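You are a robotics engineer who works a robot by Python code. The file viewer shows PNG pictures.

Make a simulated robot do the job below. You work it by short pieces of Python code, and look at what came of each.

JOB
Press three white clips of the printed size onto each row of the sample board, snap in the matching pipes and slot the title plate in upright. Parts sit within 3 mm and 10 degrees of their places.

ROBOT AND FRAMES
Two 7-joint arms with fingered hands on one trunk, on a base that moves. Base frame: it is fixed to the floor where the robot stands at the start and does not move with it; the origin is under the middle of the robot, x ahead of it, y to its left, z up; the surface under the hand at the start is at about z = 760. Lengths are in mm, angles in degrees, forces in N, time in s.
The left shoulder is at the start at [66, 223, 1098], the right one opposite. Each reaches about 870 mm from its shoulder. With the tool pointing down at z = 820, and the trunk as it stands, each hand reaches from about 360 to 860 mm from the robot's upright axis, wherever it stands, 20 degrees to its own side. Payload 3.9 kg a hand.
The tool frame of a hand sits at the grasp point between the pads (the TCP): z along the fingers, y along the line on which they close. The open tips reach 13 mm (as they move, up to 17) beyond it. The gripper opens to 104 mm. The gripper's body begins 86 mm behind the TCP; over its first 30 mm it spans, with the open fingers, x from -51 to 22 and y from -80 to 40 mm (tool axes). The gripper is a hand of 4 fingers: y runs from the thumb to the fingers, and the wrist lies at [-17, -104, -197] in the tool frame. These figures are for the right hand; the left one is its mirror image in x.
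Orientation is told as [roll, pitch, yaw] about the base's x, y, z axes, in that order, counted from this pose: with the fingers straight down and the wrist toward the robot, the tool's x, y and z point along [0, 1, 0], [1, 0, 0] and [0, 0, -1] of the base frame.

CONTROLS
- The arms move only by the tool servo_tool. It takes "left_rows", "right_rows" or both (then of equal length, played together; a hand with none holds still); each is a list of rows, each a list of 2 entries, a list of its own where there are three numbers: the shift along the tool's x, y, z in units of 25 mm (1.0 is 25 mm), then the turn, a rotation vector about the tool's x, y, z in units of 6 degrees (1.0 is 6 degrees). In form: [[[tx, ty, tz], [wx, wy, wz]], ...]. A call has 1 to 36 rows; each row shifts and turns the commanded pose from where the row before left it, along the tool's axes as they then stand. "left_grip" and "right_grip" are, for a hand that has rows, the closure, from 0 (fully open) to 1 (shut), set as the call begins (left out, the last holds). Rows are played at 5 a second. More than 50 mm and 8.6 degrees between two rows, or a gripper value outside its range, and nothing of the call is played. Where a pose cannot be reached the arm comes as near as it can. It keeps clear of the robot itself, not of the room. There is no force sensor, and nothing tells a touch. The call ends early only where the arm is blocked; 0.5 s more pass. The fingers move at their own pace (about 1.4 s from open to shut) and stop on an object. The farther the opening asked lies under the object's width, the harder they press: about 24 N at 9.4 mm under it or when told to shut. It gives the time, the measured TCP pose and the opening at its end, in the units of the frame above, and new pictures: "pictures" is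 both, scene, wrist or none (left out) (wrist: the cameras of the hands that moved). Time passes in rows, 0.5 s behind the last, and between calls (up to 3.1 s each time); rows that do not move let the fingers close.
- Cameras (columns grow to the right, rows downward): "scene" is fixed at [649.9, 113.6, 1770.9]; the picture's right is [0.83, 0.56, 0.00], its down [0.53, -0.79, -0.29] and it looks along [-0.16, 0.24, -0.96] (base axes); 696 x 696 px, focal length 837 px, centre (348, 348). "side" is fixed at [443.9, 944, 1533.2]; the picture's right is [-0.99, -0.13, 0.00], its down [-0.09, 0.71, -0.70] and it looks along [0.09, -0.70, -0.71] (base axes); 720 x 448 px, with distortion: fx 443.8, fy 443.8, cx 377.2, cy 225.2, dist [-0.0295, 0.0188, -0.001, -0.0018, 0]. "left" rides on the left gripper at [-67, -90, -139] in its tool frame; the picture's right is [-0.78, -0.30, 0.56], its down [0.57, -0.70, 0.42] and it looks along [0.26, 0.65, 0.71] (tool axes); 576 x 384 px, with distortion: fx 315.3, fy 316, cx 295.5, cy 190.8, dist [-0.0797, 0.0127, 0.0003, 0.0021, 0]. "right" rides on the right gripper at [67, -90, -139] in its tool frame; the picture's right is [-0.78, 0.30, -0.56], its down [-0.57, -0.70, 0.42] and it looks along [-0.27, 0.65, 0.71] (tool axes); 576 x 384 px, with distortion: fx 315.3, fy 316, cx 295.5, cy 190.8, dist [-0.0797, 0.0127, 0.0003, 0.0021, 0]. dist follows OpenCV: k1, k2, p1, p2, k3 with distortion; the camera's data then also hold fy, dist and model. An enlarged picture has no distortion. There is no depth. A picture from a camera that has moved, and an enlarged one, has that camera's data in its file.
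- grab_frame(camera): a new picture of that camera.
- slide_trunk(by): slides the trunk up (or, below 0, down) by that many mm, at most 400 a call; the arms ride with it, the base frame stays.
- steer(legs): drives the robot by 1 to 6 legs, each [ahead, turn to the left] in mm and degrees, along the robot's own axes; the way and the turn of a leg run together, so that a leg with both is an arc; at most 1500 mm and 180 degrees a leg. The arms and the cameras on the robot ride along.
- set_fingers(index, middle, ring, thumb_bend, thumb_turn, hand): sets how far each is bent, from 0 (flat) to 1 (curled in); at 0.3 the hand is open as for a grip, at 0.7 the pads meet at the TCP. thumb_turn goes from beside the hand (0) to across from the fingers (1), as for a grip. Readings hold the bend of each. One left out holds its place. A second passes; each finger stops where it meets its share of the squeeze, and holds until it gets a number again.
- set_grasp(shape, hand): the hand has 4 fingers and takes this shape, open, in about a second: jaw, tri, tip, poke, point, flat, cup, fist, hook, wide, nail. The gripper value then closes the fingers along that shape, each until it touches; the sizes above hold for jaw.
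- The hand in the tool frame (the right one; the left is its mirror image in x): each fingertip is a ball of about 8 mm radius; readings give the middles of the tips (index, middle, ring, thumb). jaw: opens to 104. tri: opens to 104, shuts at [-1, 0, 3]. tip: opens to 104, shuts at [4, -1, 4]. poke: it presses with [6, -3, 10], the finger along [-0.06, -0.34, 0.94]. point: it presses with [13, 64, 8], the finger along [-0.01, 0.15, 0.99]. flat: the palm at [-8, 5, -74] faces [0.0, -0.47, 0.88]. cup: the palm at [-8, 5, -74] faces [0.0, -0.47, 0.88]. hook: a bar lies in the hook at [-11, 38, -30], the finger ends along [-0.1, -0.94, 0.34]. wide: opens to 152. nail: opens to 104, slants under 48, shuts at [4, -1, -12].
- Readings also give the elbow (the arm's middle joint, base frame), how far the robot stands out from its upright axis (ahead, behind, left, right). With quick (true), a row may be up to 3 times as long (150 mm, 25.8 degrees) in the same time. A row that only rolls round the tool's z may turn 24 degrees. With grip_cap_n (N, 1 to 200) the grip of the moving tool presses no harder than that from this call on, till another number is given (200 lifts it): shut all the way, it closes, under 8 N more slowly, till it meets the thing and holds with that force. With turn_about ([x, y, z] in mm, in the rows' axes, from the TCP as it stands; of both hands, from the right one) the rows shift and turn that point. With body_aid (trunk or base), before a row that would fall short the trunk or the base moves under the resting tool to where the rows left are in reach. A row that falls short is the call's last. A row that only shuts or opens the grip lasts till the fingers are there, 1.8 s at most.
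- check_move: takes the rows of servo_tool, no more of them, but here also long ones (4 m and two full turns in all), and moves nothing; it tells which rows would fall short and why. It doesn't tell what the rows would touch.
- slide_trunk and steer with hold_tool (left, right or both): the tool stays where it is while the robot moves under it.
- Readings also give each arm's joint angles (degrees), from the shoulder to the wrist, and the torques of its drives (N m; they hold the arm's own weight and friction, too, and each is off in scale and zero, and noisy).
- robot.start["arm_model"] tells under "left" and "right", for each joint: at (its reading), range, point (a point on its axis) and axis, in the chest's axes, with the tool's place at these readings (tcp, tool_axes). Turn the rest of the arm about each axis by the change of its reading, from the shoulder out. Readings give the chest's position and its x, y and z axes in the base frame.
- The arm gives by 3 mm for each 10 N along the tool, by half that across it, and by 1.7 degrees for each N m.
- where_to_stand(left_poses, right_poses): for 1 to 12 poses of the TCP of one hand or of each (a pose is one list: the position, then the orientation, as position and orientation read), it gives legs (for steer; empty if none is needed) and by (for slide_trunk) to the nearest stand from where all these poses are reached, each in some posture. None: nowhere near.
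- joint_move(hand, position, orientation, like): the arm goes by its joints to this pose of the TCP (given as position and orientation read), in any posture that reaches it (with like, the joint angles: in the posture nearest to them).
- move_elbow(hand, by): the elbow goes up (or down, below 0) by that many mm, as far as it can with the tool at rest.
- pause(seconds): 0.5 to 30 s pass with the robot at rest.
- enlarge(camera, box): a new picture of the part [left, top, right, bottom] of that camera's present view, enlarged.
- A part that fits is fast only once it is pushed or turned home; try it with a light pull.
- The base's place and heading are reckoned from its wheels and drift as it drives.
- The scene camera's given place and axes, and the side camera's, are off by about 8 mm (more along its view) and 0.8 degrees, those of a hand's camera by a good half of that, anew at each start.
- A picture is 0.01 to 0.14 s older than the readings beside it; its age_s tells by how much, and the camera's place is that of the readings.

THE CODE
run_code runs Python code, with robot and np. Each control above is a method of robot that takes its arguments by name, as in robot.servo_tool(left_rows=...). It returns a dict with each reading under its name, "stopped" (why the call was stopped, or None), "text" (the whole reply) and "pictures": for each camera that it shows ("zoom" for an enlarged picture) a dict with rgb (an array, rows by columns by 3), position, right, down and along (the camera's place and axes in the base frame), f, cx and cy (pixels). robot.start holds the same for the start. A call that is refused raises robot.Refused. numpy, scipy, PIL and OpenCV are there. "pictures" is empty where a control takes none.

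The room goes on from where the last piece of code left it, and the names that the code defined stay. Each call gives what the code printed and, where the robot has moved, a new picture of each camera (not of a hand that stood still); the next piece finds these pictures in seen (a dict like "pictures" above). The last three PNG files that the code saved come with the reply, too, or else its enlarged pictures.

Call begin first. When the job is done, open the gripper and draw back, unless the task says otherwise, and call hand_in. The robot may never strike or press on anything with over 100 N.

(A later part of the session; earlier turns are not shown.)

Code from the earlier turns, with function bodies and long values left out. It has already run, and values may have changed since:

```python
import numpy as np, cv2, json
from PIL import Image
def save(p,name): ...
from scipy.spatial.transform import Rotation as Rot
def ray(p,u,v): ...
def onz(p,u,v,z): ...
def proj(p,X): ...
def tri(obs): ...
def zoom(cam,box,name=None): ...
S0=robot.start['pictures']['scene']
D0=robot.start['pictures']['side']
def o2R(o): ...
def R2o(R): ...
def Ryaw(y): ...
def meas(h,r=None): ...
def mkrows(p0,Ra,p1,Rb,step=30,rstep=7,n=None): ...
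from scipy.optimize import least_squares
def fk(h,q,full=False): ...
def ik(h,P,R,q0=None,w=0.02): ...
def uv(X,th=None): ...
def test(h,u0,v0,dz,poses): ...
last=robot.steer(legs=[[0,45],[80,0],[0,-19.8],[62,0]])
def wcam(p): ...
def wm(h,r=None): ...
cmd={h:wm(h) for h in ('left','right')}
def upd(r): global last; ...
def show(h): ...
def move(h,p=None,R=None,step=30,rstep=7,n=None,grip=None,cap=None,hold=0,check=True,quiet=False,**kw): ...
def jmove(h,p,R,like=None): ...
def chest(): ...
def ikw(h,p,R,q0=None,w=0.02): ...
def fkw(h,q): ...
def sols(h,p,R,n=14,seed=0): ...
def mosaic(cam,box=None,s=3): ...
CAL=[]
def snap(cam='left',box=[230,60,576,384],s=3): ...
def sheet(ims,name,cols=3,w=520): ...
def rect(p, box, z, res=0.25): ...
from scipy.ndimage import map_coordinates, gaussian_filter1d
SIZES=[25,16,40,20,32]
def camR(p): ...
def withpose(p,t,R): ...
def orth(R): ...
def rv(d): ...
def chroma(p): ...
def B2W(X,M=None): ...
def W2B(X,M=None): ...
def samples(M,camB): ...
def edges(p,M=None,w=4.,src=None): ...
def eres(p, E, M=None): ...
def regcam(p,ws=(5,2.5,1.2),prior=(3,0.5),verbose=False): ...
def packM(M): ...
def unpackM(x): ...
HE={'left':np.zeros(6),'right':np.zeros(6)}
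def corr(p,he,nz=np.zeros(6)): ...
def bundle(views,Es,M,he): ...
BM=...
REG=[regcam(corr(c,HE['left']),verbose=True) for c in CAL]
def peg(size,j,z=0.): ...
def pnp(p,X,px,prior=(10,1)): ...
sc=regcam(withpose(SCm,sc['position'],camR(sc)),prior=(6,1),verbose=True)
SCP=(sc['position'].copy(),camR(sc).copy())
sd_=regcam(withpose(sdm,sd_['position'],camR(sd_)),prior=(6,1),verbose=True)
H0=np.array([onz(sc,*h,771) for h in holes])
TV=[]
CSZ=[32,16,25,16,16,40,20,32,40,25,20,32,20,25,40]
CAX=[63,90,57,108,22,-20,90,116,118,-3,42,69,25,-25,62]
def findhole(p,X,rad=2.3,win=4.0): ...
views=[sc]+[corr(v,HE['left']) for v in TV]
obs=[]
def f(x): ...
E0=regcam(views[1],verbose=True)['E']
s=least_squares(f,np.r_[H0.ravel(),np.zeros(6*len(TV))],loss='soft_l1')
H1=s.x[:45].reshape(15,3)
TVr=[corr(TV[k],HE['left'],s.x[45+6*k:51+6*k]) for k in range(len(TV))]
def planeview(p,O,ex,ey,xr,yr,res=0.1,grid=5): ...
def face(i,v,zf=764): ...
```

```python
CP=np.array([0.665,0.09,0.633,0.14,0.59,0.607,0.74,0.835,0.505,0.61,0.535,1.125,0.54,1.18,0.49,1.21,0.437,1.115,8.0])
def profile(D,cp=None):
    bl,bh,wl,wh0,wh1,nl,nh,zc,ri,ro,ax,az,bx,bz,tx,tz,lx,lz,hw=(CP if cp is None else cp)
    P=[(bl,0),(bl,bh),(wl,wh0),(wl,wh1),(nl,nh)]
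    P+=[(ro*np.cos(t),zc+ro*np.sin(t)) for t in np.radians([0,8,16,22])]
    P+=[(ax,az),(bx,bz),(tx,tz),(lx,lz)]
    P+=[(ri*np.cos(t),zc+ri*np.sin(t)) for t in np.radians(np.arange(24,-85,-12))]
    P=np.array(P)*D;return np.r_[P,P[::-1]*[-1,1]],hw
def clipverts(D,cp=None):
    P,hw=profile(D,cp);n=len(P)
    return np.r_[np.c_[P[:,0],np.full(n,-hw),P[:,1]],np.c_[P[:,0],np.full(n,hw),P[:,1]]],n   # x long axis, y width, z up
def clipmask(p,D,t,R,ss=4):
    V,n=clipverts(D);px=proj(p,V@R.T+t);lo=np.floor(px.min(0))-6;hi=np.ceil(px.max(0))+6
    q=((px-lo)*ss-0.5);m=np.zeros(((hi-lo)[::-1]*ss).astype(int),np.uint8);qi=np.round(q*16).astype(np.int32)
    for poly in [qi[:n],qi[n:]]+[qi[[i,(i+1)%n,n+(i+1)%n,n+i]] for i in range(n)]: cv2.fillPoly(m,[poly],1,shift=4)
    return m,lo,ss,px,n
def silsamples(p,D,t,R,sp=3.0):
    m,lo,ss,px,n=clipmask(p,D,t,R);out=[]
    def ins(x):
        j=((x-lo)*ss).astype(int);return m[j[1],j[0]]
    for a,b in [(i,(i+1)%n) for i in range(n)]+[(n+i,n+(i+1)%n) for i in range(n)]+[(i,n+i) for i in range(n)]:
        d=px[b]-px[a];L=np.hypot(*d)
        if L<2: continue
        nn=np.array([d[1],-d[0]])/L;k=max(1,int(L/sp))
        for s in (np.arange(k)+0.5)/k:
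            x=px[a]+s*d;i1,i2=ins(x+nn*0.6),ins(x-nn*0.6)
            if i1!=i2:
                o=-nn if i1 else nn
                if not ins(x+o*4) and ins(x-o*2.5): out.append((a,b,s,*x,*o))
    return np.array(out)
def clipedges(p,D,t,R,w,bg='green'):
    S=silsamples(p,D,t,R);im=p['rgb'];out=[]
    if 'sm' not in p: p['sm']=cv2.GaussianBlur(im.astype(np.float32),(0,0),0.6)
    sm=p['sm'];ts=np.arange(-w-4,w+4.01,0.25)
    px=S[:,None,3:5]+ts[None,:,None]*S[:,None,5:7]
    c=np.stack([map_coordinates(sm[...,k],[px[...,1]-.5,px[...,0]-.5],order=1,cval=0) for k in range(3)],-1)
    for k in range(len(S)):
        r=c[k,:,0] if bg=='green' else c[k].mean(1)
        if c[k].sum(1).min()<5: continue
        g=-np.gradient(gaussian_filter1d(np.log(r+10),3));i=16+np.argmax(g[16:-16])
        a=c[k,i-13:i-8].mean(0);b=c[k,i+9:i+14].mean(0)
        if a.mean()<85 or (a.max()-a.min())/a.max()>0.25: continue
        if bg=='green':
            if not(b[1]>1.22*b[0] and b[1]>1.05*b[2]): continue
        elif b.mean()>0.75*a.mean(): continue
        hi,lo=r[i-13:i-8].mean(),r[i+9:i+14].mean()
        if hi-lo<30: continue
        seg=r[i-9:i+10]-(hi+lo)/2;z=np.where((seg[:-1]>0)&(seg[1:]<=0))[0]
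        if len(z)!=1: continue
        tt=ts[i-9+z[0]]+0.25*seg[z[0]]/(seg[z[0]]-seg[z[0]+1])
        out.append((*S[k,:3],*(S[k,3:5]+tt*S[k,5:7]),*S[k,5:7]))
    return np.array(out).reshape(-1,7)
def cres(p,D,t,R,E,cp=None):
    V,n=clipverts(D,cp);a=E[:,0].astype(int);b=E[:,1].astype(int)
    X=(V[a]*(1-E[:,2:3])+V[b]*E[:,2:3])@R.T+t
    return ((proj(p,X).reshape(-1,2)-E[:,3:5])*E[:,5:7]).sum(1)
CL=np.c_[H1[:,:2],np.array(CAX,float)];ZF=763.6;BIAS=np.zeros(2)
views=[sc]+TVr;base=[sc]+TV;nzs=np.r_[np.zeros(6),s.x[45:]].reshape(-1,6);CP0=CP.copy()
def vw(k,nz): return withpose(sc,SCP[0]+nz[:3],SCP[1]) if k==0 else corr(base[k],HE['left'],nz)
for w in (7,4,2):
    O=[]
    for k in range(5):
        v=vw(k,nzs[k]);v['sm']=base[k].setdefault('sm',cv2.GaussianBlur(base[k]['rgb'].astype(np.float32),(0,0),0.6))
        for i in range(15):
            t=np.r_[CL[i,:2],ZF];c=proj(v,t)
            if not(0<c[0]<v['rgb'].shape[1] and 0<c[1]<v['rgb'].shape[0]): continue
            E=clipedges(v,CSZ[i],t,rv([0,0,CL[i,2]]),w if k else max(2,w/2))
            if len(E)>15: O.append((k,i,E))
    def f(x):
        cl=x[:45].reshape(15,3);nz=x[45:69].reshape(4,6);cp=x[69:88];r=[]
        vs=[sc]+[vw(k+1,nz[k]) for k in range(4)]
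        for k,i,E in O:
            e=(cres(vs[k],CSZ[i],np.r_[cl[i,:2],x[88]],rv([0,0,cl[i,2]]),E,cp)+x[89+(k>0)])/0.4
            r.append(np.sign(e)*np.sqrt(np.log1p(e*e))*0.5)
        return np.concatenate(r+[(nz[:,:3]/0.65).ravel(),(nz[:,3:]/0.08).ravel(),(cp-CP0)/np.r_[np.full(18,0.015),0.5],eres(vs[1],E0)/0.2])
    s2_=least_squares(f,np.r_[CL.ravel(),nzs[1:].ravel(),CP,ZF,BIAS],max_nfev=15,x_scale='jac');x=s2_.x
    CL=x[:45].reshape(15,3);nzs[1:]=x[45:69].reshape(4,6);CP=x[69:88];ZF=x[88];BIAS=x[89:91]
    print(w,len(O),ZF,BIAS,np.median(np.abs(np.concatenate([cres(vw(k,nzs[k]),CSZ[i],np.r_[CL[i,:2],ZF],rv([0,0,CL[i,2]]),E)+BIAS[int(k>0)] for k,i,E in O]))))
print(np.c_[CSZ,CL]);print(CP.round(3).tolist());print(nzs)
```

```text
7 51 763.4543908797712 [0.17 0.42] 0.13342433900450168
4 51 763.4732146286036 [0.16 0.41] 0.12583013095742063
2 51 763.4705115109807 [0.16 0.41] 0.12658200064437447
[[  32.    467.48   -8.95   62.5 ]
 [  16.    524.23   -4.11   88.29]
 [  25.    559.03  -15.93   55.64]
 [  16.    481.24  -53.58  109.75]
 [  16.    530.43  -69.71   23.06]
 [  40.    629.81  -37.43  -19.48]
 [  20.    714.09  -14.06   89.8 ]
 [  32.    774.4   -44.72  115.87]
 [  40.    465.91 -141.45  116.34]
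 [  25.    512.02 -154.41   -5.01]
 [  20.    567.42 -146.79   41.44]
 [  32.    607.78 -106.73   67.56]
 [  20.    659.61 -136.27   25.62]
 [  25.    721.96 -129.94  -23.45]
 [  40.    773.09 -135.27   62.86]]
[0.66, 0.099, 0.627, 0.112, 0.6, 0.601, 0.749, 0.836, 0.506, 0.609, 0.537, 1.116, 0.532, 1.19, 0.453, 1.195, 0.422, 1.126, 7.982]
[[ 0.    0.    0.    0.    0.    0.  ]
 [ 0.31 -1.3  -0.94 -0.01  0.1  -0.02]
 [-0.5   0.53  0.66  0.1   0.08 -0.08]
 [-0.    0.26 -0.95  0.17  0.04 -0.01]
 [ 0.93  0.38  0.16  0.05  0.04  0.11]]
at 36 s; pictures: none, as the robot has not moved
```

```python
def crop(p,X,mm=12,out=300,marks=None):
    c=proj(p,X);k=p['f']/((X-p['position'])@p['along']);s=out/(2*mm*k)
    M=np.array([[s,0,out/2-s*(c[0]-.5)-.5],[0,s,out/2-s*(c[1]-.5)-.5]])
    im=cv2.warpAffine(p['rgb'],M,(out,out),flags=cv2.INTER_CUBIC)
    for P,col in (marks or []):
        q=(proj(p,P).reshape(-1,2)-c)*s+out/2-.5
        if len(q)==1: cv2.drawMarker(im,tuple(np.round(q[0]).astype(int).tolist()),col,cv2.MARKER_CROSS,7)
        else: cv2.polylines(im,[np.round(q*16).astype(np.int32)],False,col,1,cv2.LINE_AA,4)
    return im
def circ(c,r,R=np.eye(3),n=24):
    t=np.linspace(0,2*np.pi,n+1);return np.c_[r*np.cos(t),r*np.sin(t),0*t]@R.T+c
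def pv(p,size,j):
    X=peg(size,j);d=X-p['position'];d[2]=0;d/=np.linalg.norm(d);ex=np.array([d[1],-d[0],0])
    return planeview(p,X,ex,[0,0,1],(-6,6),(-4,12),res=0.04,grid=1)
T0=regcam(corr(TV[0],HE['left']))
sheet([pv(REG[4],32,0),pv(REG[4],32,1),pv(REG[1],32,1),pv(REG[1],40,1),pv(REG[6],32,0),pv(REG[6],40,0),pv(REG[2],20,2),pv(REG[0],32,2),pv(REG[5],32,2),pv(sd_,25,1),pv(sd_,20,1),pv(sd_,32,0)],'a.png',6,300)
sheet([planeview(T0,peg(32,j,z),rv([0,0,BM['yaw']])[:,0],rv([0,0,BM['yaw']])[:,1],(-14,14),(-8,8),res=0.05,grid=1) for j in (1,2) for z in (4,7)]+[planeview(REG[4],peg(40,0,z),rv([0,0,BM['yaw']])[:,0],rv([0,0,BM['yaw']])[:,1],(-14,14),(-8,8),res=0.05,grid=1) for z in (4,7)],'b.png',2,560)
```

```text
at 36 s; pictures: a.png, b.png
```

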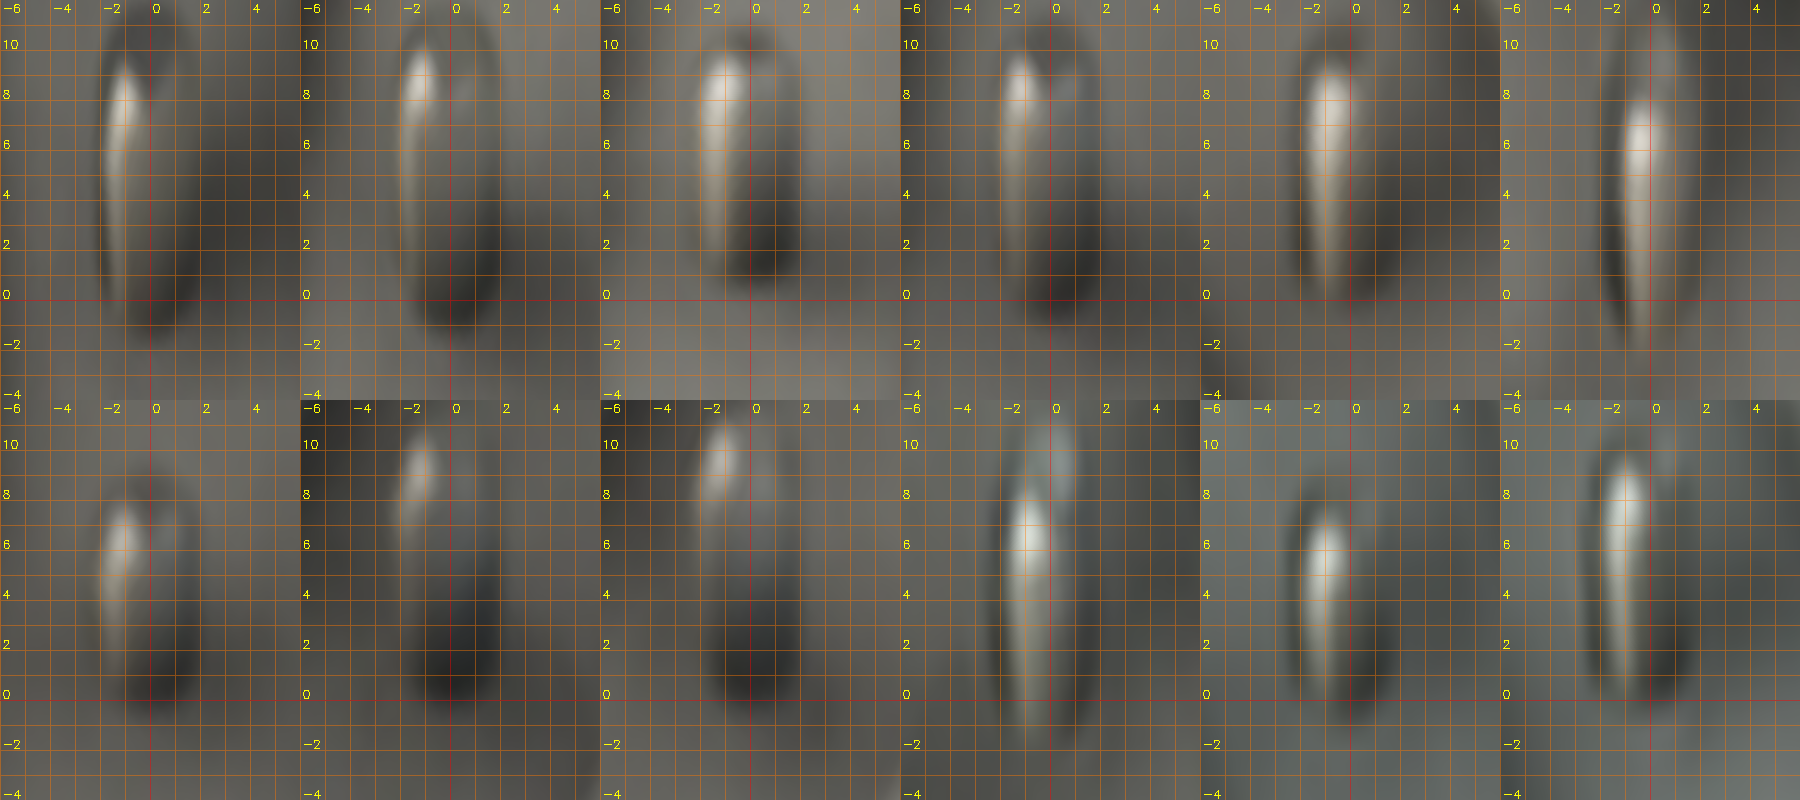

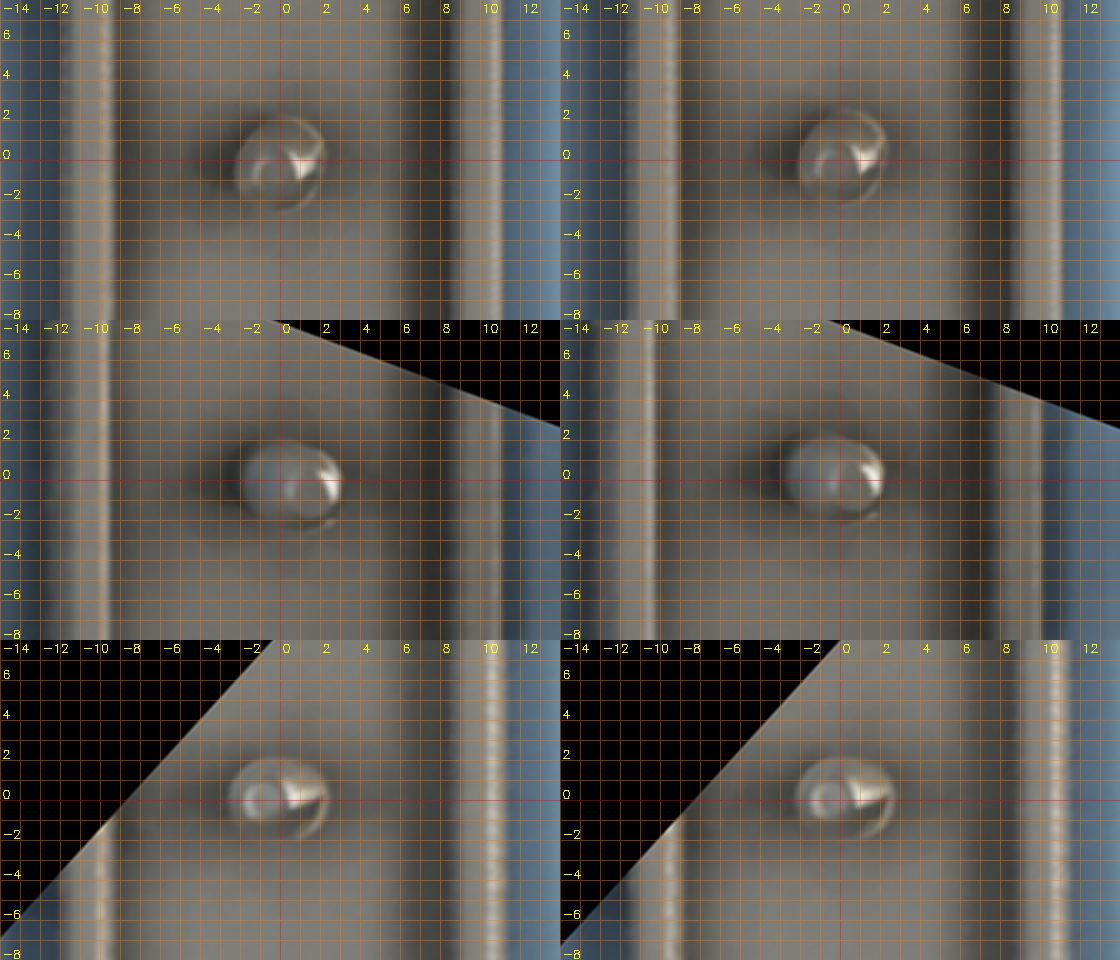

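```python
move('left',(640,-60,870),-90)
TIPS=[];ims=[]
for g in (0.3,0.4,0.5,0.6,0.7,0.8,0.9,1.0):
    r=move('left',grip=g,hold=3,quiet=True,cap=6)
    F=np.array(r['left_fingertips']);TIPS.append((g,r['left_gripper_width'],F[0],F[3]))
    d=F[0]-F[3];print(g,r['left_gripper_width'],F[0],F[3],'skew',np.degrees(np.arctan2(-d[0],d[1])).round(1),r['left_bend'])
    if g in (0.4,0.6,0.8):
        m=snap(box=[220,170,370,350],s=3.5);q=corr(m,HE['left']);p,R=m['tcp']
        # use nominal mount so that reading noise drops out
        q=corr(withpose(m,p+R@np.array([-66.7,-89.9,-139.1]),R@rv([-36.0,-46.99,-139.76])),HE['left'])
        mk=[(circ(p+R@f,8,camR(q)),(255,0,0)) for f in (F[0],F[3])]
        ims.append(crop(q,p,50,600,mk))
sheet(ims,'a.png',3,600)
```

```text
left t 37.4 pos [637.8 -58.4 870.1] ori [ -0.1  -0.1 -90.1] meas-cmd [-2.2  1.6  0.1] [-0.1  0.1 -0.1] w 51.7 q [63, 32, -56, 102, 82, -67, -17]
0.3 73.3 [-10.9  43.7   3.5] [ -0.5 -45.2   3.2] skew 6.7 [0.43, 0.93, 0.95, 0.41, 0.99]
0.4 63.9 [-10.1  37.7   3.2] [  0.3 -39.5   3. ] skew 7.7 [0.47, 0.93, 0.95, 0.45, 0.99]
0.5 52.3 [-10.8  33.3   4.6] [  0.3 -34.3   2.4] skew 9.3 [0.5, 0.93, 0.95, 0.5, 1.0]
0.6 40.5 [-9.1 27.1  4.2] [ -0.4 -29.7   2.6] skew 8.7 [0.55, 0.93, 0.95, 0.54, 1.0]
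0.7 28.3 [-8.8 21.6  5.2] [  0.  -24.1   3.4] skew 10.9 [0.58, 0.93, 0.95, 0.59, 1.0]
0.8 19.1 [-8.  17.5  3.6] [ -0.1 -20.9   3.2] skew 11.6 [0.62, 0.93, 0.95, 0.62, 1.0]
0.9 8.5 [-7.7 12.2  4.9] [ -0.1 -14.8   3.4] skew 15.7 [0.66, 0.93, 0.95, 0.66, 1.0]
1.0 0.2 [-6.8  2.   4.2] [ 0.9 -8.5  3.2] skew 36.3 [0.7, 0.97, 0.99, 0.7, 1.0]
at 49 s; pictures: scene, left, side, a.png
```

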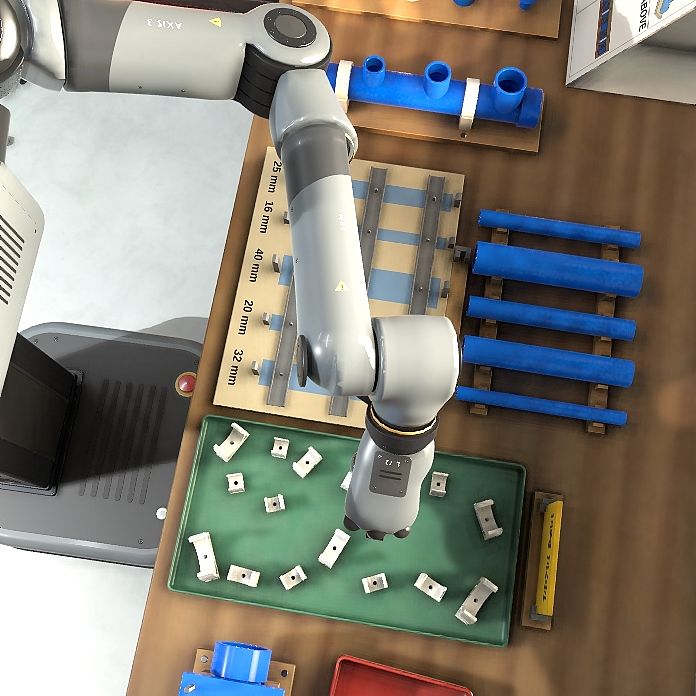

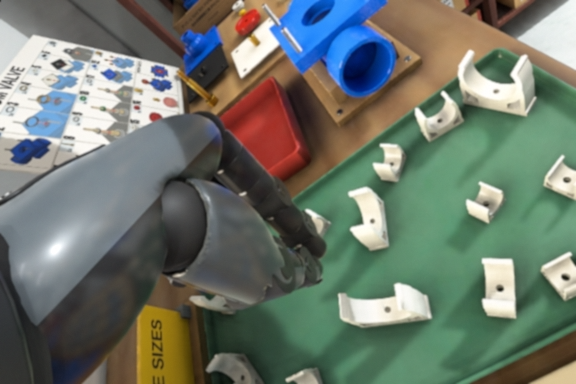

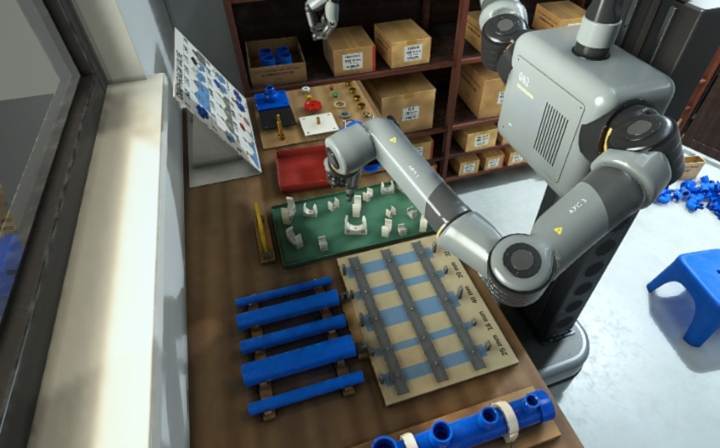

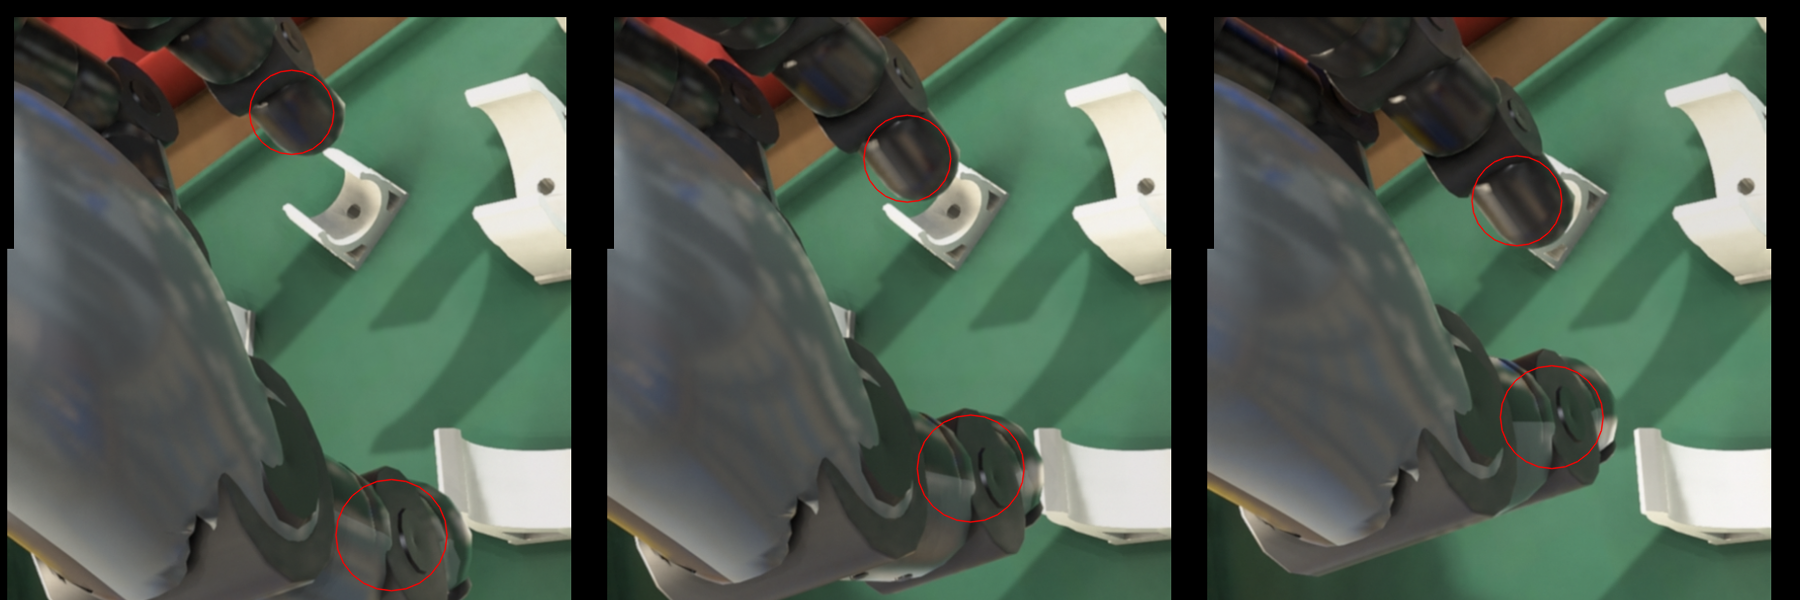

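```python
move('left',(620,180,920),-90,grip=0.5)
def Rt(yaw,tx=0,ty=0): return Ryaw(yaw)@rv([tx,0,0])@rv([0,ty,0])
for p,R in [((620,180,900),Rt(-90,25,0)),((620,200,900),Rt(-90,-25,0)),((620,200,900),Rt(-90,0,-25)),((620,180,900),Rt(-90,0,25)),((610,200,890),Rt(-150,0,0)),((620,200,890),Rt(-150,-20,-15)),((620,200,890),Rt(-60,-20,20)),((660,250,890),Rt(-20,0,0)),((660,280,890),Rt(0,0,0)),((680,300,890),Rt(20,0,0)),((660,280,890),Rt(0,-20,0)),((660,260,890),Rt(-30,15,-20))]:
    try:
        move('left',p,R,hold=2)
        CAL.append(snap(box=[250,60,576,384],s=2.5))
    except RuntimeError as e: print(p,R2o(R),str(e)[:150])
sheet([c['rgb'] for c in CAL[7:]],'a.png',4,390)
```

```text
left t 54.1 pos [619.1 183.8 918.7] ori [  0.    0.  -89.9] meas-cmd [-0.9  3.8 -1.3] [0.  0.  0.1] w 51.1 q [46, 68, -33, 118, 107, -76, -37]
left t 55.5 pos [619.5 182.9 900.9] ori [  0.1  25.  -90. ] meas-cmd [-0.5  2.9  0.9] [-0.  -0.1 -0. ] w 51.1 q [61, 60, -50, 119, 91, -89, -24]
left t 57.7 pos [620.3 202.1 900.7] ori [  0.2 -25.1 -89.8] meas-cmd [0.3 2.1 0.7] [-0.1 -0.2  0.3] w 51.1 q [28, 68, -21, 110, 128, -68, -61]
left t 59.7 pos [618.9 201.1 897.7] ori [-25.    0.2 -90.2] meas-cmd [-1.1  1.1 -2.3] [ 0.2 -0.  -0.2] w 51.1 q [53, 58, -40, 96, 120, -93, -36]
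left t 62.0 pos [619.2 182.4 899.6] ori [ 25.1   0.3 -90. ] meas-cmd [-0.8  2.4 -0.4] [ 0.3 -0.1 -0. ] w 51.1 q [32, 79, -32, 137, 85, -51, -40]
left t 64.6 pos [609.7 201.8 890.5] ori [  -0.2   -0.2 -150.1] meas-cmd [-0.3  1.8  0.5] [ 0.1  0.3 -0.1] w 51.1 q [60, 56, -48, 100, 119, -106, -91]
left t 66.1 pos [619.1 203.4 891.8] ori [ -15.2  -20.2 -149.6] meas-cmd [-0.9  3.4  1.8] [0.1 0.3 0.3] w 51.1 q [86, 43, -85, 66, 147, -115, -103]
left t 70.3 pos [619.  201.9 890.7] ori [ 20.2 -20.  -59.9] meas-cmd [-1.   1.9  0.7] [ 0.1 -0.2  0.2] w 51.1 q [42, 100, -70, 138, 4, -9, 55]
left t 72.1 pos [660.  252.6 891.5] ori [  0.1   0.2 -20.2] meas-cmd [-0.   2.6  1.5] [ 0.2  0.2 -0.2] w 51.1 q [69, 92, -78, 134, 61, -45, 50]
left t 73.2 pos [659.1 281.8 891.4] ori [-0.1  0.2  0.3] meas-cmd [-0.9  1.8  1.4] [-0.1  0.2  0.3] w 51.1 q [66, 93, -77, 135, 51, -55, 72]
left t 74.3 pos [679.2 302.  890.8] ori [ 0.1 -0.1 20.2] meas-cmd [-0.8  2.   0.8] [ 0.1 -0.1  0.2] w 51.1 q [67, 87, -76, 131, 49, -70, 90]
left t 75.9 pos [659.3 282.9 890.4] ori [  0.3 -20.1   0.2] meas-cmd [-0.7  2.9  0.4] [ 0.3 -0.1  0.3] w 51.1 q [52, 98, -78, 140, 7, -48, 98]
left t 78.2 pos [660.6 261.7 891.2] ori [-20.   15.1 -30.1] meas-cmd [0.6 1.7 1.2] [ 0.1  0.1 -0.1] w 51.1 q [75, 84, -76, 112, 111, -55, 14]
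at 78 s; pictures: scene, left, side, a.png
```

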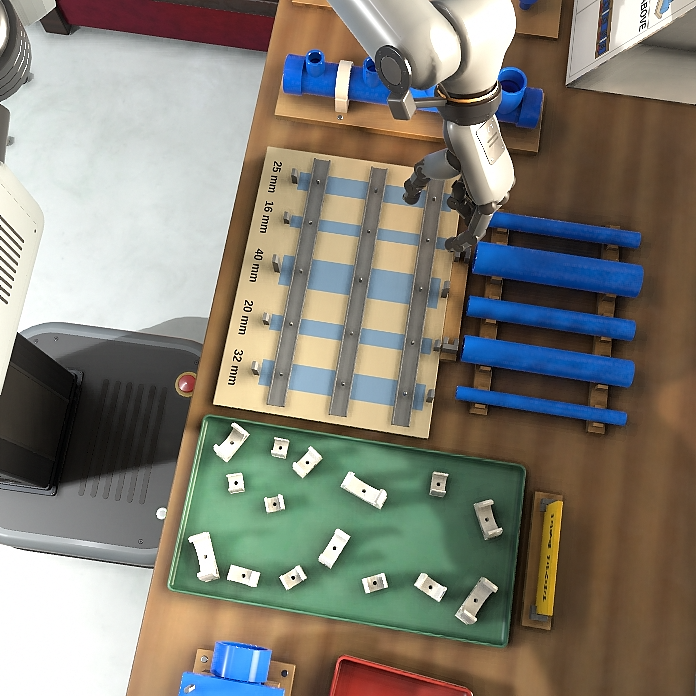

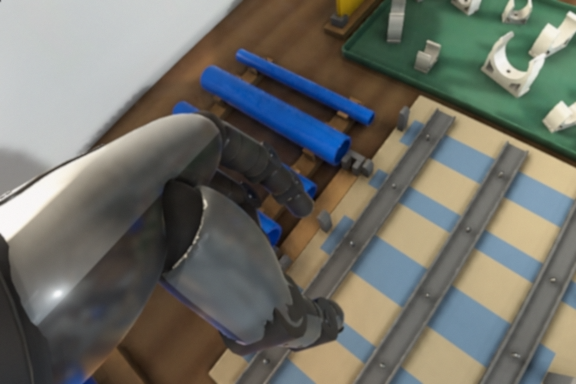

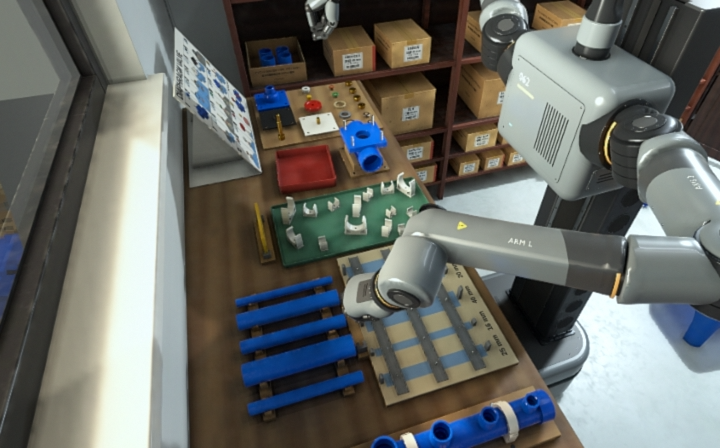

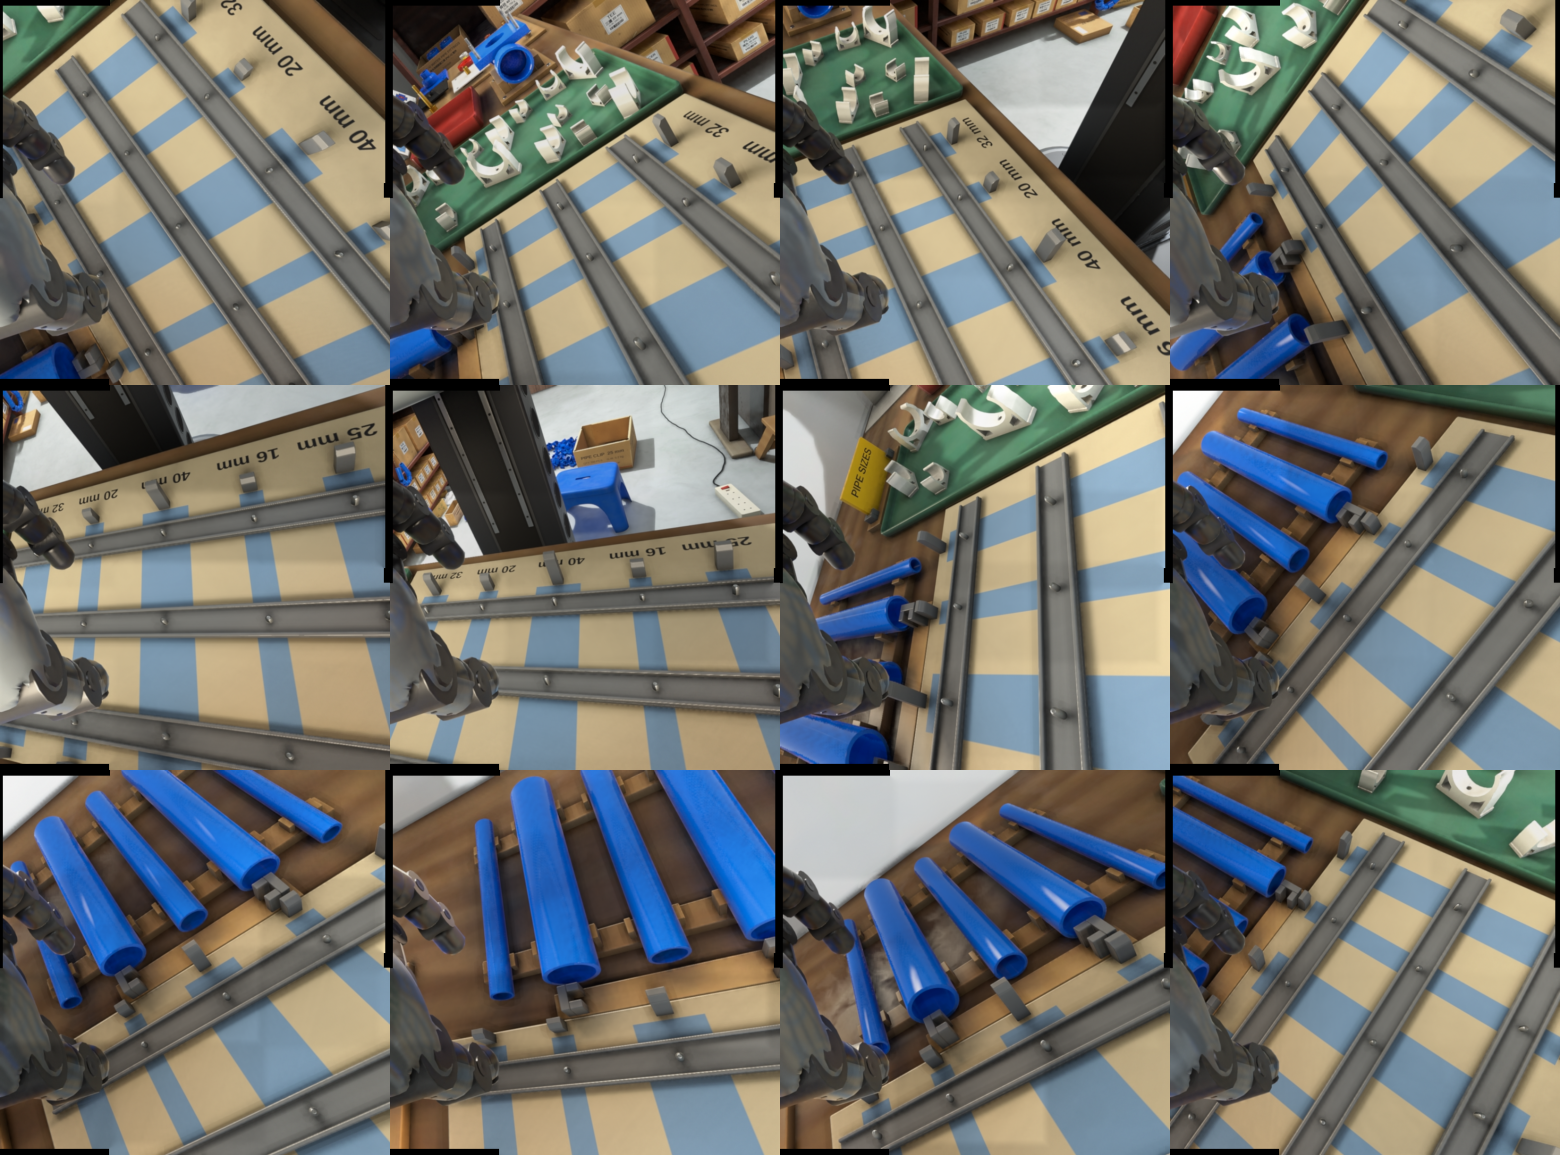

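```python
allv=CAL+TV
NOM={'left':(np.mean([c['tcp'][1].T@(c['position']-c['tcp'][0]) for c in allv],0),Rot.from_matrix([c['tcp'][1].T@orth(camR(c)) for c in allv]).mean().as_matrix())}
NOM['right']=(NOM['left'][0]*[-1,1,1],np.diag([-1,1,1])@NOM['left'][1]@np.diag([-1,1,1]))
print(NOM)
def avgview(c):
    p,R=c['tcp'];n=NOM[c['cam']]
    Rm=Rot.from_matrix([R@n[1],orth(camR(c))]).mean().as_matrix()
    Rt_=Rm@n[1].T;pt=(p+c['position']-orth(camR(c))@n[1].T@n[0])/2
    q=withpose(c,pt+Rt_@n[0],Rm);q['tcp']=(pt,Rt_);return q
for c in CAL: chroma(c)
CALa=[avgview(c) for c in CAL]
REG=[regcam(corr(c,HE['left']),verbose=True) for c in CALa]
BMold=dict(BM)
Es=[q['E'] for q in REG]
for it in range(2):
    BM,HE['left'],NZ,sd=bundle(CALa,Es,BM,HE['left'])
    Q=[corr(c,HE['left'],nz) for c,nz in zip(CALa,NZ)]
    Es=[edges(q,w=1.2,src=c) for q,c in zip(Q,CALa)]
    print(BM,HE['left']);print([ (len(E),float(np.median(abs(eres(q,E))).round(3))) for q,E in zip(Q,Es)])
print(NZ.std(0));print(sd[:22])
MT={'left':(NOM['left'][0]+NOM['left'][1]@HE['left'][:3],NOM['left'][1]@rv(HE['left'][3:]))}
def tcpof(q):
    t,Rm=MT[q['cam']];R=camR(q)@Rm.T;return q['position']-R@t,R
print(MT);print(np.array([np.r_[tcpof(q)[0]-q['cmd'][0],np.degrees(Rot.from_matrix(tcpof(q)[1]@q['cmd'][1].T).as_rotvec())] for q in Q]))
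```

```text
{'left': (array([ -66.71,  -90.1 , -139.39]), array([[-0.78,  0.57,  0.26],
       [-0.3 , -0.7 ,  0.65],
       [ 0.56,  0.42,  0.71]])), 'right': (array([  66.71,  -90.1 , -139.39]), array([[-0.78, -0.57, -0.26],
       [ 0.3 , -0.7 ,  0.65],
       [-0.56,  0.42,  0.71]]))}
reg n [162  46  61  65] mad 0.031 dx [-0.94 -1.17 -0.17  0.02 -0.04 -0.07]
reg n [172  55  81  85] mad 0.027 dx [ 0.67  0.6  -0.3   0.04 -0.06 -0.02]
reg n [186  58  78  81] mad 0.031 dx [ 0.36 -0.53  0.75  0.06  0.02 -0.02]
reg n [120  38  49  45] mad 0.035 dx [-0.16  0.72 -0.66  0.03 -0.04  0.  ]
reg n [103  16  39  37] mad 0.043 dx [ 0.32  0.43 -0.27 -0.09 -0.09 -0.04]
reg n [200  58  82  80] mad 0.037 dx [-0.96  0.44 -0.78 -0.01 -0.16  0.  ]
reg n [191  44  33  99] mad 0.036 dx [-0.83 -0.82  0.17  0.02  0.02  0.05]
reg n [198  40  84  71] mad 0.025 dx [-0.12  0.24 -0.95  0.01  0.05  0.08]
reg n [97 24 51 46] mad 0.027 dx [ 0.04 -0.04  0.6   0.06 -0.    0.04]
reg n [127  39  35  51] mad 0.049 dx [ 0.62 -0.39  0.98  0.01 -0.   -0.01]
reg n [134  31  33  76] mad 0.03 dx [-1.02 -0.64  0.65  0.03 -0.09  0.09]
reg n [156  36  15  97] mad 0.03 dx [-1.3  -1.02  0.35  0.04  0.    0.07]
reg n [144  20   2  51] mad 0.03 dx [-1.57 -0.57 -0.36 -0.   -0.03 -0.04]
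reg n [111  21  21  34] mad 0.036 dx [-0.67  0.66 -0.    0.05 -0.02  0.02]
reg n [101  32  35  46] mad 0.034 dx [-0.55  2.29 -0.48  0.   -0.02  0.06]
reg n [79 23 16 31] mad 0.025 dx [-0.3   2.56 -1.2  -0.   -0.13 -0.02]
reg n [52 19 20 14] mad 0.02 dx [-0.84  2.17 -0.03  0.07  0.02  0.  ]
reg n [40 25  6 16] mad 0.04 dx [-1.96  2.27 -0.38 -0.03 -0.32 -0.04]
reg n [162  36  62  53] mad 0.024 dx [-0.16  2.26 -1.12 -0.06  0.02  0.05]
{'o': array([583.23, 216.49, 771.98]), 'yaw': np.float64(0.668190055352858), 'b': array([ 124.14,   66.95,    0.  ,  -69.49, -133.78]), 'a0': np.float64(-100.53768195872033), 'a1': np.float64(98.43207960016159), 'rw': np.float64(10.892584702484951), 'rw2': np.float64(11.027493143756587), 'rh': np.float64(3.98851765845203), 'ra': array([-75.04,   0.  ,  75.09]), 'bb': np.float64(0.018545909141383224)} [-3.24 -0.    2.1   0.47 -0.28 -0.16]
[(328, 0.024), (391, 0.025), (397, 0.027), (253, 0.023), (194, 0.048), (415, 0.027), (365, 0.031), (389, 0.022), (219, 0.028), (253, 0.051), (275, 0.022), (304, 0.027), (218, 0.022), (185, 0.021), (210, 0.018), (146, 0.018), (104, 0.016), (86, 0.043), (310, 0.018)]
{'o': array([583.24, 216.51, 772.  ]), 'yaw': np.float64(0.6682162431144766), 'b': array([ 124.13,   66.95,    0.  ,  -69.48, -133.76]), 'a0': np.float64(-100.52374005423975), 'a1': np.float64(98.41508009464947), 'rw': np.float64(10.902095117478934), 'rw2': np.float64(11.019886306536364), 'rh': np.float64(3.9803995972320143), 'ra': array([-75.04,   0.  ,  75.07]), 'bb': np.float64(0.017828773151471574)} [-3.25  0.01  2.1   0.47 -0.28 -0.16]
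[(329, 0.023), (389, 0.023), (396, 0.024), (253, 0.026), (194, 0.048), (415, 0.025), (365, 0.031), (387, 0.02), (218, 0.023), (250, 0.051), (276, 0.022), (303, 0.025), (217, 0.02), (184, 0.019), (211, 0.018), (147, 0.017), (104, 0.016), (87, 0.046), (309, 0.017)]
[0.45 0.46 0.53 0.03 0.04 0.04]
[0.17 0.17 0.44 0.06 0.11 0.06 0.06 0.12 0.09 0.09 0.02 0.02 0.05 0.07 0.07 0.01 0.29 0.28 0.34 0.04 0.04 0.05]
{'left': (array([ -63.63,  -87.79, -139.7 ]), array([[-0.78,  0.57,  0.26],
       [-0.29, -0.7 ,  0.66],
       [ 0.56,  0.43,  0.71]]))}
[[-3.26  0.2   0.76  0.2   0.15  0.  ]
 [-0.15  1.14  0.69  0.21  0.09  0.08]
 [-1.19  1.37  1.73  0.26  0.23  0.08]
 [-1.31  2.57  0.05  0.23  0.16  0.08]
 [-2.    1.79  0.88  0.19  0.09  0.12]
 [ 0.    1.13 -0.32 -0.06 -0.11 -0.05]
 [-1.56  0.84  0.29  0.01  0.11  0.13]
 [-0.6   2.7   0.2   0.01 -0.11  0.14]
 [-0.08  1.52  0.31 -0.06 -0.1   0.27]
 [-0.62  1.33 -0.32  0.15 -0.01 -0.26]
 [-1.78  2.18  0.35  0.3  -0.05  0.09]
 [-0.8   2.54  0.72  0.15  0.27  0.04]
 [-1.15  3.39  1.26  0.1   0.24  0.21]
 [-1.04  2.08  0.77  0.1  -0.12  0.08]
 [-0.86  3.13  0.6   0.19  0.14 -0.06]
 [-0.48  2.44  0.45 -0.11  0.12  0.26]
 [-0.96  2.6   1.39  0.17 -0.05  0.19]
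 [-0.78  2.92  0.51  0.23 -0.06  0.22]
 [-0.23  2.28  0.67 -0.02  0.05 -0.03]]
at 78 s; pictures: none, as the robot has not moved
```

```python
def shiftcam(p):
    dR=rv([0,0,BM['yaw']-BMold['yaw']]);return withpose(p,B2W(W2B(p['position'],BMold)),dR@camR(p))
sc=regcam(shiftcam(sc),prior=(6,1),verbose=True);SCP=(sc['position'].copy(),camR(sc).copy())
sd_=regcam(shiftcam(sd_),prior=(6,1),verbose=True);SDP=(sd_['position'].copy(),camR(sd_).copy())
CL[:,:2]=B2W(W2B(np.c_[CL[:,:2],np.full(15,ZF)],BMold))[:,:2];ZF=764.2
base=[sc]+[avgview(c) for c in TV];nzs=np.zeros((5,6))
E0=regcam(corr(base[1],HE['left']))['E']
for w in (7,3,2):
    O=[]
    for k in range(5):
        v=vw(k,nzs[k]);v['sm']=base[k]['sm']
        for i in range(15):
            t=np.r_[CL[i,:2],ZF];c=proj(v,t)
            if not(0<c[0]<v['rgb'].shape[1] and 0<c[1]<v['rgb'].shape[0]): continue
            E=clipedges(v,CSZ[i],t,rv([0,0,CL[i,2]]),w if k else max(2,w/2))
            if len(E)>15: O.append((k,i,E))
    def f(x):
        cl=x[:45].reshape(15,3);nz=x[45:69].reshape(4,6);cp=x[69:88];r=[]
        vs=[sc]+[vw(k+1,nz[k]) for k in range(4)]
        for k,i,E in O:
            e=(cres(vs[k],CSZ[i],np.r_[cl[i,:2],x[88]],rv([0,0,cl[i,2]]),E,cp)+x[89+(k>0)])/0.4
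            r.append(np.sign(e)*np.sqrt(np.log1p(e*e))*0.5)
        return np.concatenate(r+[(nz[:,:3]/0.5).ravel(),(nz[:,3:]/0.05).ravel(),(cp-CP0)/np.r_[np.full(18,0.015),0.5],eres(vs[1],E0)/0.2])
    s2_=least_squares(f,np.r_[CL.ravel(),nzs[1:].ravel(),CP,ZF,BIAS],max_nfev=15,x_scale='jac');x=s2_.x
    CL=x[:45].reshape(15,3);nzs[1:]=x[45:69].reshape(4,6);CP=x[69:88];ZF=x[88];BIAS=x[89:91]
print(ZF,BIAS);print(np.c_[CSZ,CL]);print(CP.round(3).tolist());print(nzs)
TVr=[vw(k,nzs[k]) for k in range(1,5)]
cmd['left']=(cmd['left'][0]+[-1.0,2.0,0.6],rv([0.12,0.05,0.08])@cmd['left'][1])
def tipsat(w):
    # ball centres for an opening w
    yi=(w+16)/2-1.1;yt=-(w+16)/2-1.1
    return np.array([np.interp(yi,[8,17,22,27,33,44],[-7,-8,-8.7,-9.4,-10.2,-10.9]),yi,4.3]),np.array([0,yt,3.0])
def gripfor(w): return float(np.interp(w,[0,8.5,19.1,29.5,40.7,51.8,63,73.3,104],[1,.9,.8,.7,.6,.5,.4,.3,0]))
GH={16:10.8,20:11.5,25:12.5,32:15,40:18}
def grasppose(c,axis,D,near=-80,h=None,zf=None):
    a,b=tipsat(1.254*D);d=a-b;sk=np.degrees(np.arctan2(-d[0],d[1]))
    yaw=axis+sk;yaw=near+(yaw-near+90)%180-90;R=Ryaw(yaw)
    return np.r_[c[:2],(ZF if zf is None else zf)+(GH[D] if h is None else h)]-R@((a+b)/2),R,yaw
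P,R,yaw=grasppose(CL[6],CL[6,2],20);print(P,yaw)
move('left',(700,0,880),R,grip=gripfor(36))
move('left',P+[0,0,35],R,hold=2)
```

```text
reg n [191  63  68  86] mad 0.025 dx [-0.23  0.39 -1.38  0.01 -0.01  0.  ]
reg n [ 64  12  98 102] mad 0.089 dx [-0.23 -0.61 -0.87  0.   -0.   -0.  ]
764.2156102870505 [0.16 0.4 ]
[[  32.    468.76   -9.32   62.44]
 [  16.    525.43   -4.57   88.21]
 [  25.    560.19  -16.39   55.58]
 [  16.    482.45  -53.91  109.68]
 [  16.    531.56  -70.08   22.99]
 [  40.    630.84  -37.93  -19.54]
 [  20.    715.02  -14.7    89.75]
 [  32.    775.22  -45.38  115.81]
 [  40.    467.06 -141.64  116.28]
 [  25.    513.09 -154.62   -5.08]
 [  20.    568.43 -147.08   41.38]
 [  32.    608.77 -107.11   67.5 ]
 [  20.    660.49 -136.68   25.57]
 [  25.    722.76 -130.41  -23.53]
 [  40.    773.82 -135.8    62.81]]
[0.66, 0.099, 0.627, 0.11, 0.597, 0.6, 0.749, 0.834, 0.506, 0.608, 0.537, 1.113, 0.53, 1.191, 0.443, 1.178, 0.422, 1.122, 7.974]
[[ 0.    0.    0.    0.    0.    0.  ]
 [-0.54 -0.04 -0.18  0.02  0.08 -0.  ]
 [-0.35  0.21  0.33  0.04  0.02 -0.05]
 [-0.42  0.11  0.31  0.11  0.04  0.03]
 [ 0.4   0.1   0.27  0.01 -0.    0.01]]
[719.33 -14.97 779.37] -78.77477081411058
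left t 80.5 pos [701.4  -1.5 881.8] ori [  0.1   0.  -78.8] meas-cmd [ 1.4 -1.5  1.8] [ 0.  -0.1 -0. ] w 36.7 q [82, 46, -76, 98, 100, -49, -16]
left t 81.7 pos [721.2 -14.4 813.1] ori [  0.    0.  -78.7] meas-cmd [ 1.9  0.5 -1.3] [0.  0.  0.1] w 36.7 q [77, 38, -78, 89, 97, -46, -20]
at 82 s; pictures: scene, left, side
```

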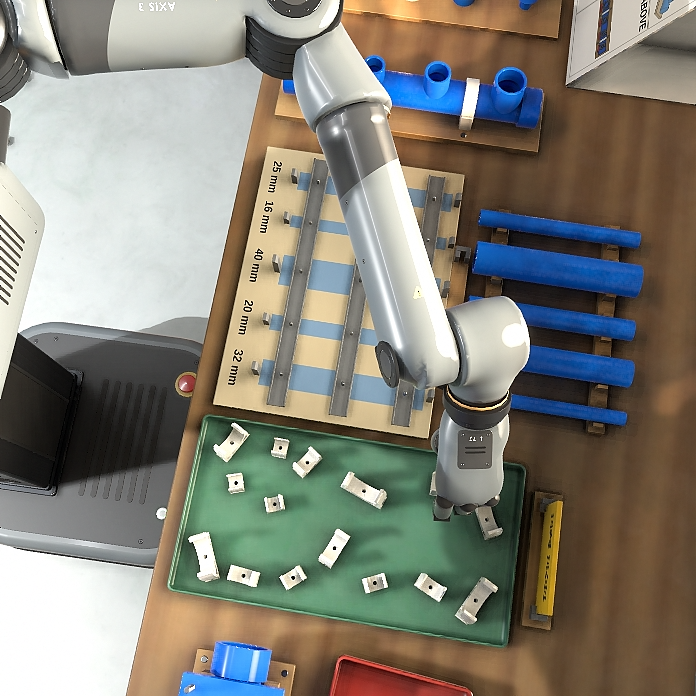

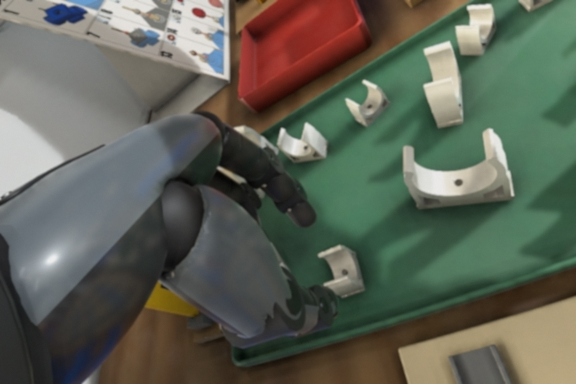

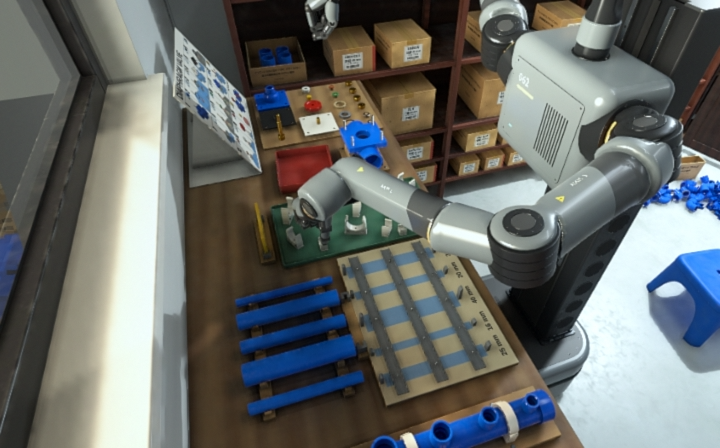

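```python
INTRAY=set(range(15))
def view(box,s,cam='left'):
    m=snap(cam,box,s);q=corr(avgview(m),HE[cam]);q['sm']=cv2.GaussianBlur(q['rgb'].astype(np.float32),(0,0),0.6);return q
def nudge(p,x):
    c=p['tcp'][0];Rn=rv(x[3:]);return withpose(p,c+Rn@(p['position']-c)+x[:3],Rn@camR(p))
def cauchy(e): return np.sign(e)*np.sqrt(np.log1p(e*e))
def regtray(p,ws=(9,4,2)):
    x=np.zeros(6)
    for w in ws:
        q=nudge(p,x);O=[]
        for i in INTRAY:
            t=np.r_[CL[i,:2],ZF];c=proj(q,t)
            if not(0<c[0]<q['rgb'].shape[1] and 0<c[1]<q['rgb'].shape[0]) or (t-q['position'])@q['along']<50: continue
            E=clipedges(q,CSZ[i],t,rv([0,0,CL[i,2]]),w)
            if len(E)>15: O.append((i,E))
        def f(x):
            q=nudge(p,x)
            return np.concatenate([cauchy((cres(q,CSZ[i],np.r_[CL[i,:2],ZF],rv([0,0,CL[i,2]]),E)+BIAS[1])/(0.25*w))*0.5 for i,E in O]+[x[:3]/0.5,x[3:]/0.05])
        x=least_squares(f,x).x
    q=nudge(p,x)
    print('tray reg',[(i,len(E),float(np.median(abs(cres(q,CSZ[i],np.r_[CL[i,:2],ZF],rv([0,0,CL[i,2]]),E)+BIAS[1])).round(2))) for i,E in O],x)
    return q
def clipmarks(D,t,R,col=(255,0,0)):
    V,n=clipverts(D);X=V@R.T+t
    return [(np.r_[X[:n],X[:1]],col),(np.r_[X[n:],X[n:n+1]],col)]+[(X[[i,n+i]],col) for i in (0,11,n-1,n-12)]
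q=regtray(view([300,110,520,320],2.5))
pt,Rtr=tcpof(q);err=pt-cmd['left'][0];print('true-cmd',err,np.degrees(Rot.from_matrix(Rtr@cmd['left'][1].T).as_rotvec()))
move('left',P-err+[0,0,8],R,step=12)
move('left',P-err,R,step=4,hold=1)
q=regtray(view([270,190,370,320],2.9));print(tcpof(q)[0]-P)
F=np.array(last['left_fingertips']);pt,Rtr=tcpof(q)
im=crop(q,pt,40,700,clipmarks(20,np.r_[CL[6,:2],ZF],rv([0,0,CL[6,2]]))+[(circ(pt+Rtr@f,8,camR(q)),(0,255,255)) for f in (F[0],F[3])]);Image.fromarray(im).save('a.png')
def fixed(cam,X,half=None,name=None):
    P_=SCP if cam=='scene' else SDP;p0=withpose(wcam(S0 if cam=='scene' else D0),*P_);c=proj(p0,X)
    hw,hh=((58,58) if cam=='scene' else (60,37.5)) if half is None else (half,half*(1 if cam=='scene' else 0.62))
    z=withpose(zoom(cam,[c[0]-hw,c[1]-hh,c[0]+hw,c[1]+hh],name),*P_);z['cam']=cam;return z
fixed('side',pt+[0,0,15],name='b.png');
```

```text
tray reg [(5, 250, 0.19), (6, 101, 0.2), (12, 24, 0.14), (13, 76, 0.14)] [-0.66 -0.46  0.41  0.02  0.05  0.02]
true-cmd [ 1.08 -0.15 -0.33] [0.03 0.06 0.1 ]
left t 82.7 pos [719.6 -14.3 787.9] ori [  0.1   0.1 -78.7] meas-cmd [1.4 0.6 0.2] [ 0.1 -0.1  0.1] w 36.7 q [75, 36, -80, 87, 96, -43, -22]
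left t 83.5 pos [719.5 -15.1 779.2] ori [  0.1   0.  -78.7] meas-cmd [ 1.2 -0.2 -0.5] [ 0.  -0.1  0.1] w 36.6 q [75, 36, -80, 87, 95, -43, -22]
tray reg [(6, 140, 0.11)] [-0.07  0.45  0.59  0.    0.01 -0.  ]
[-0.2   0.59  1.28]
at 83 s; pictures: scene, left, side, a.png, b.png
```

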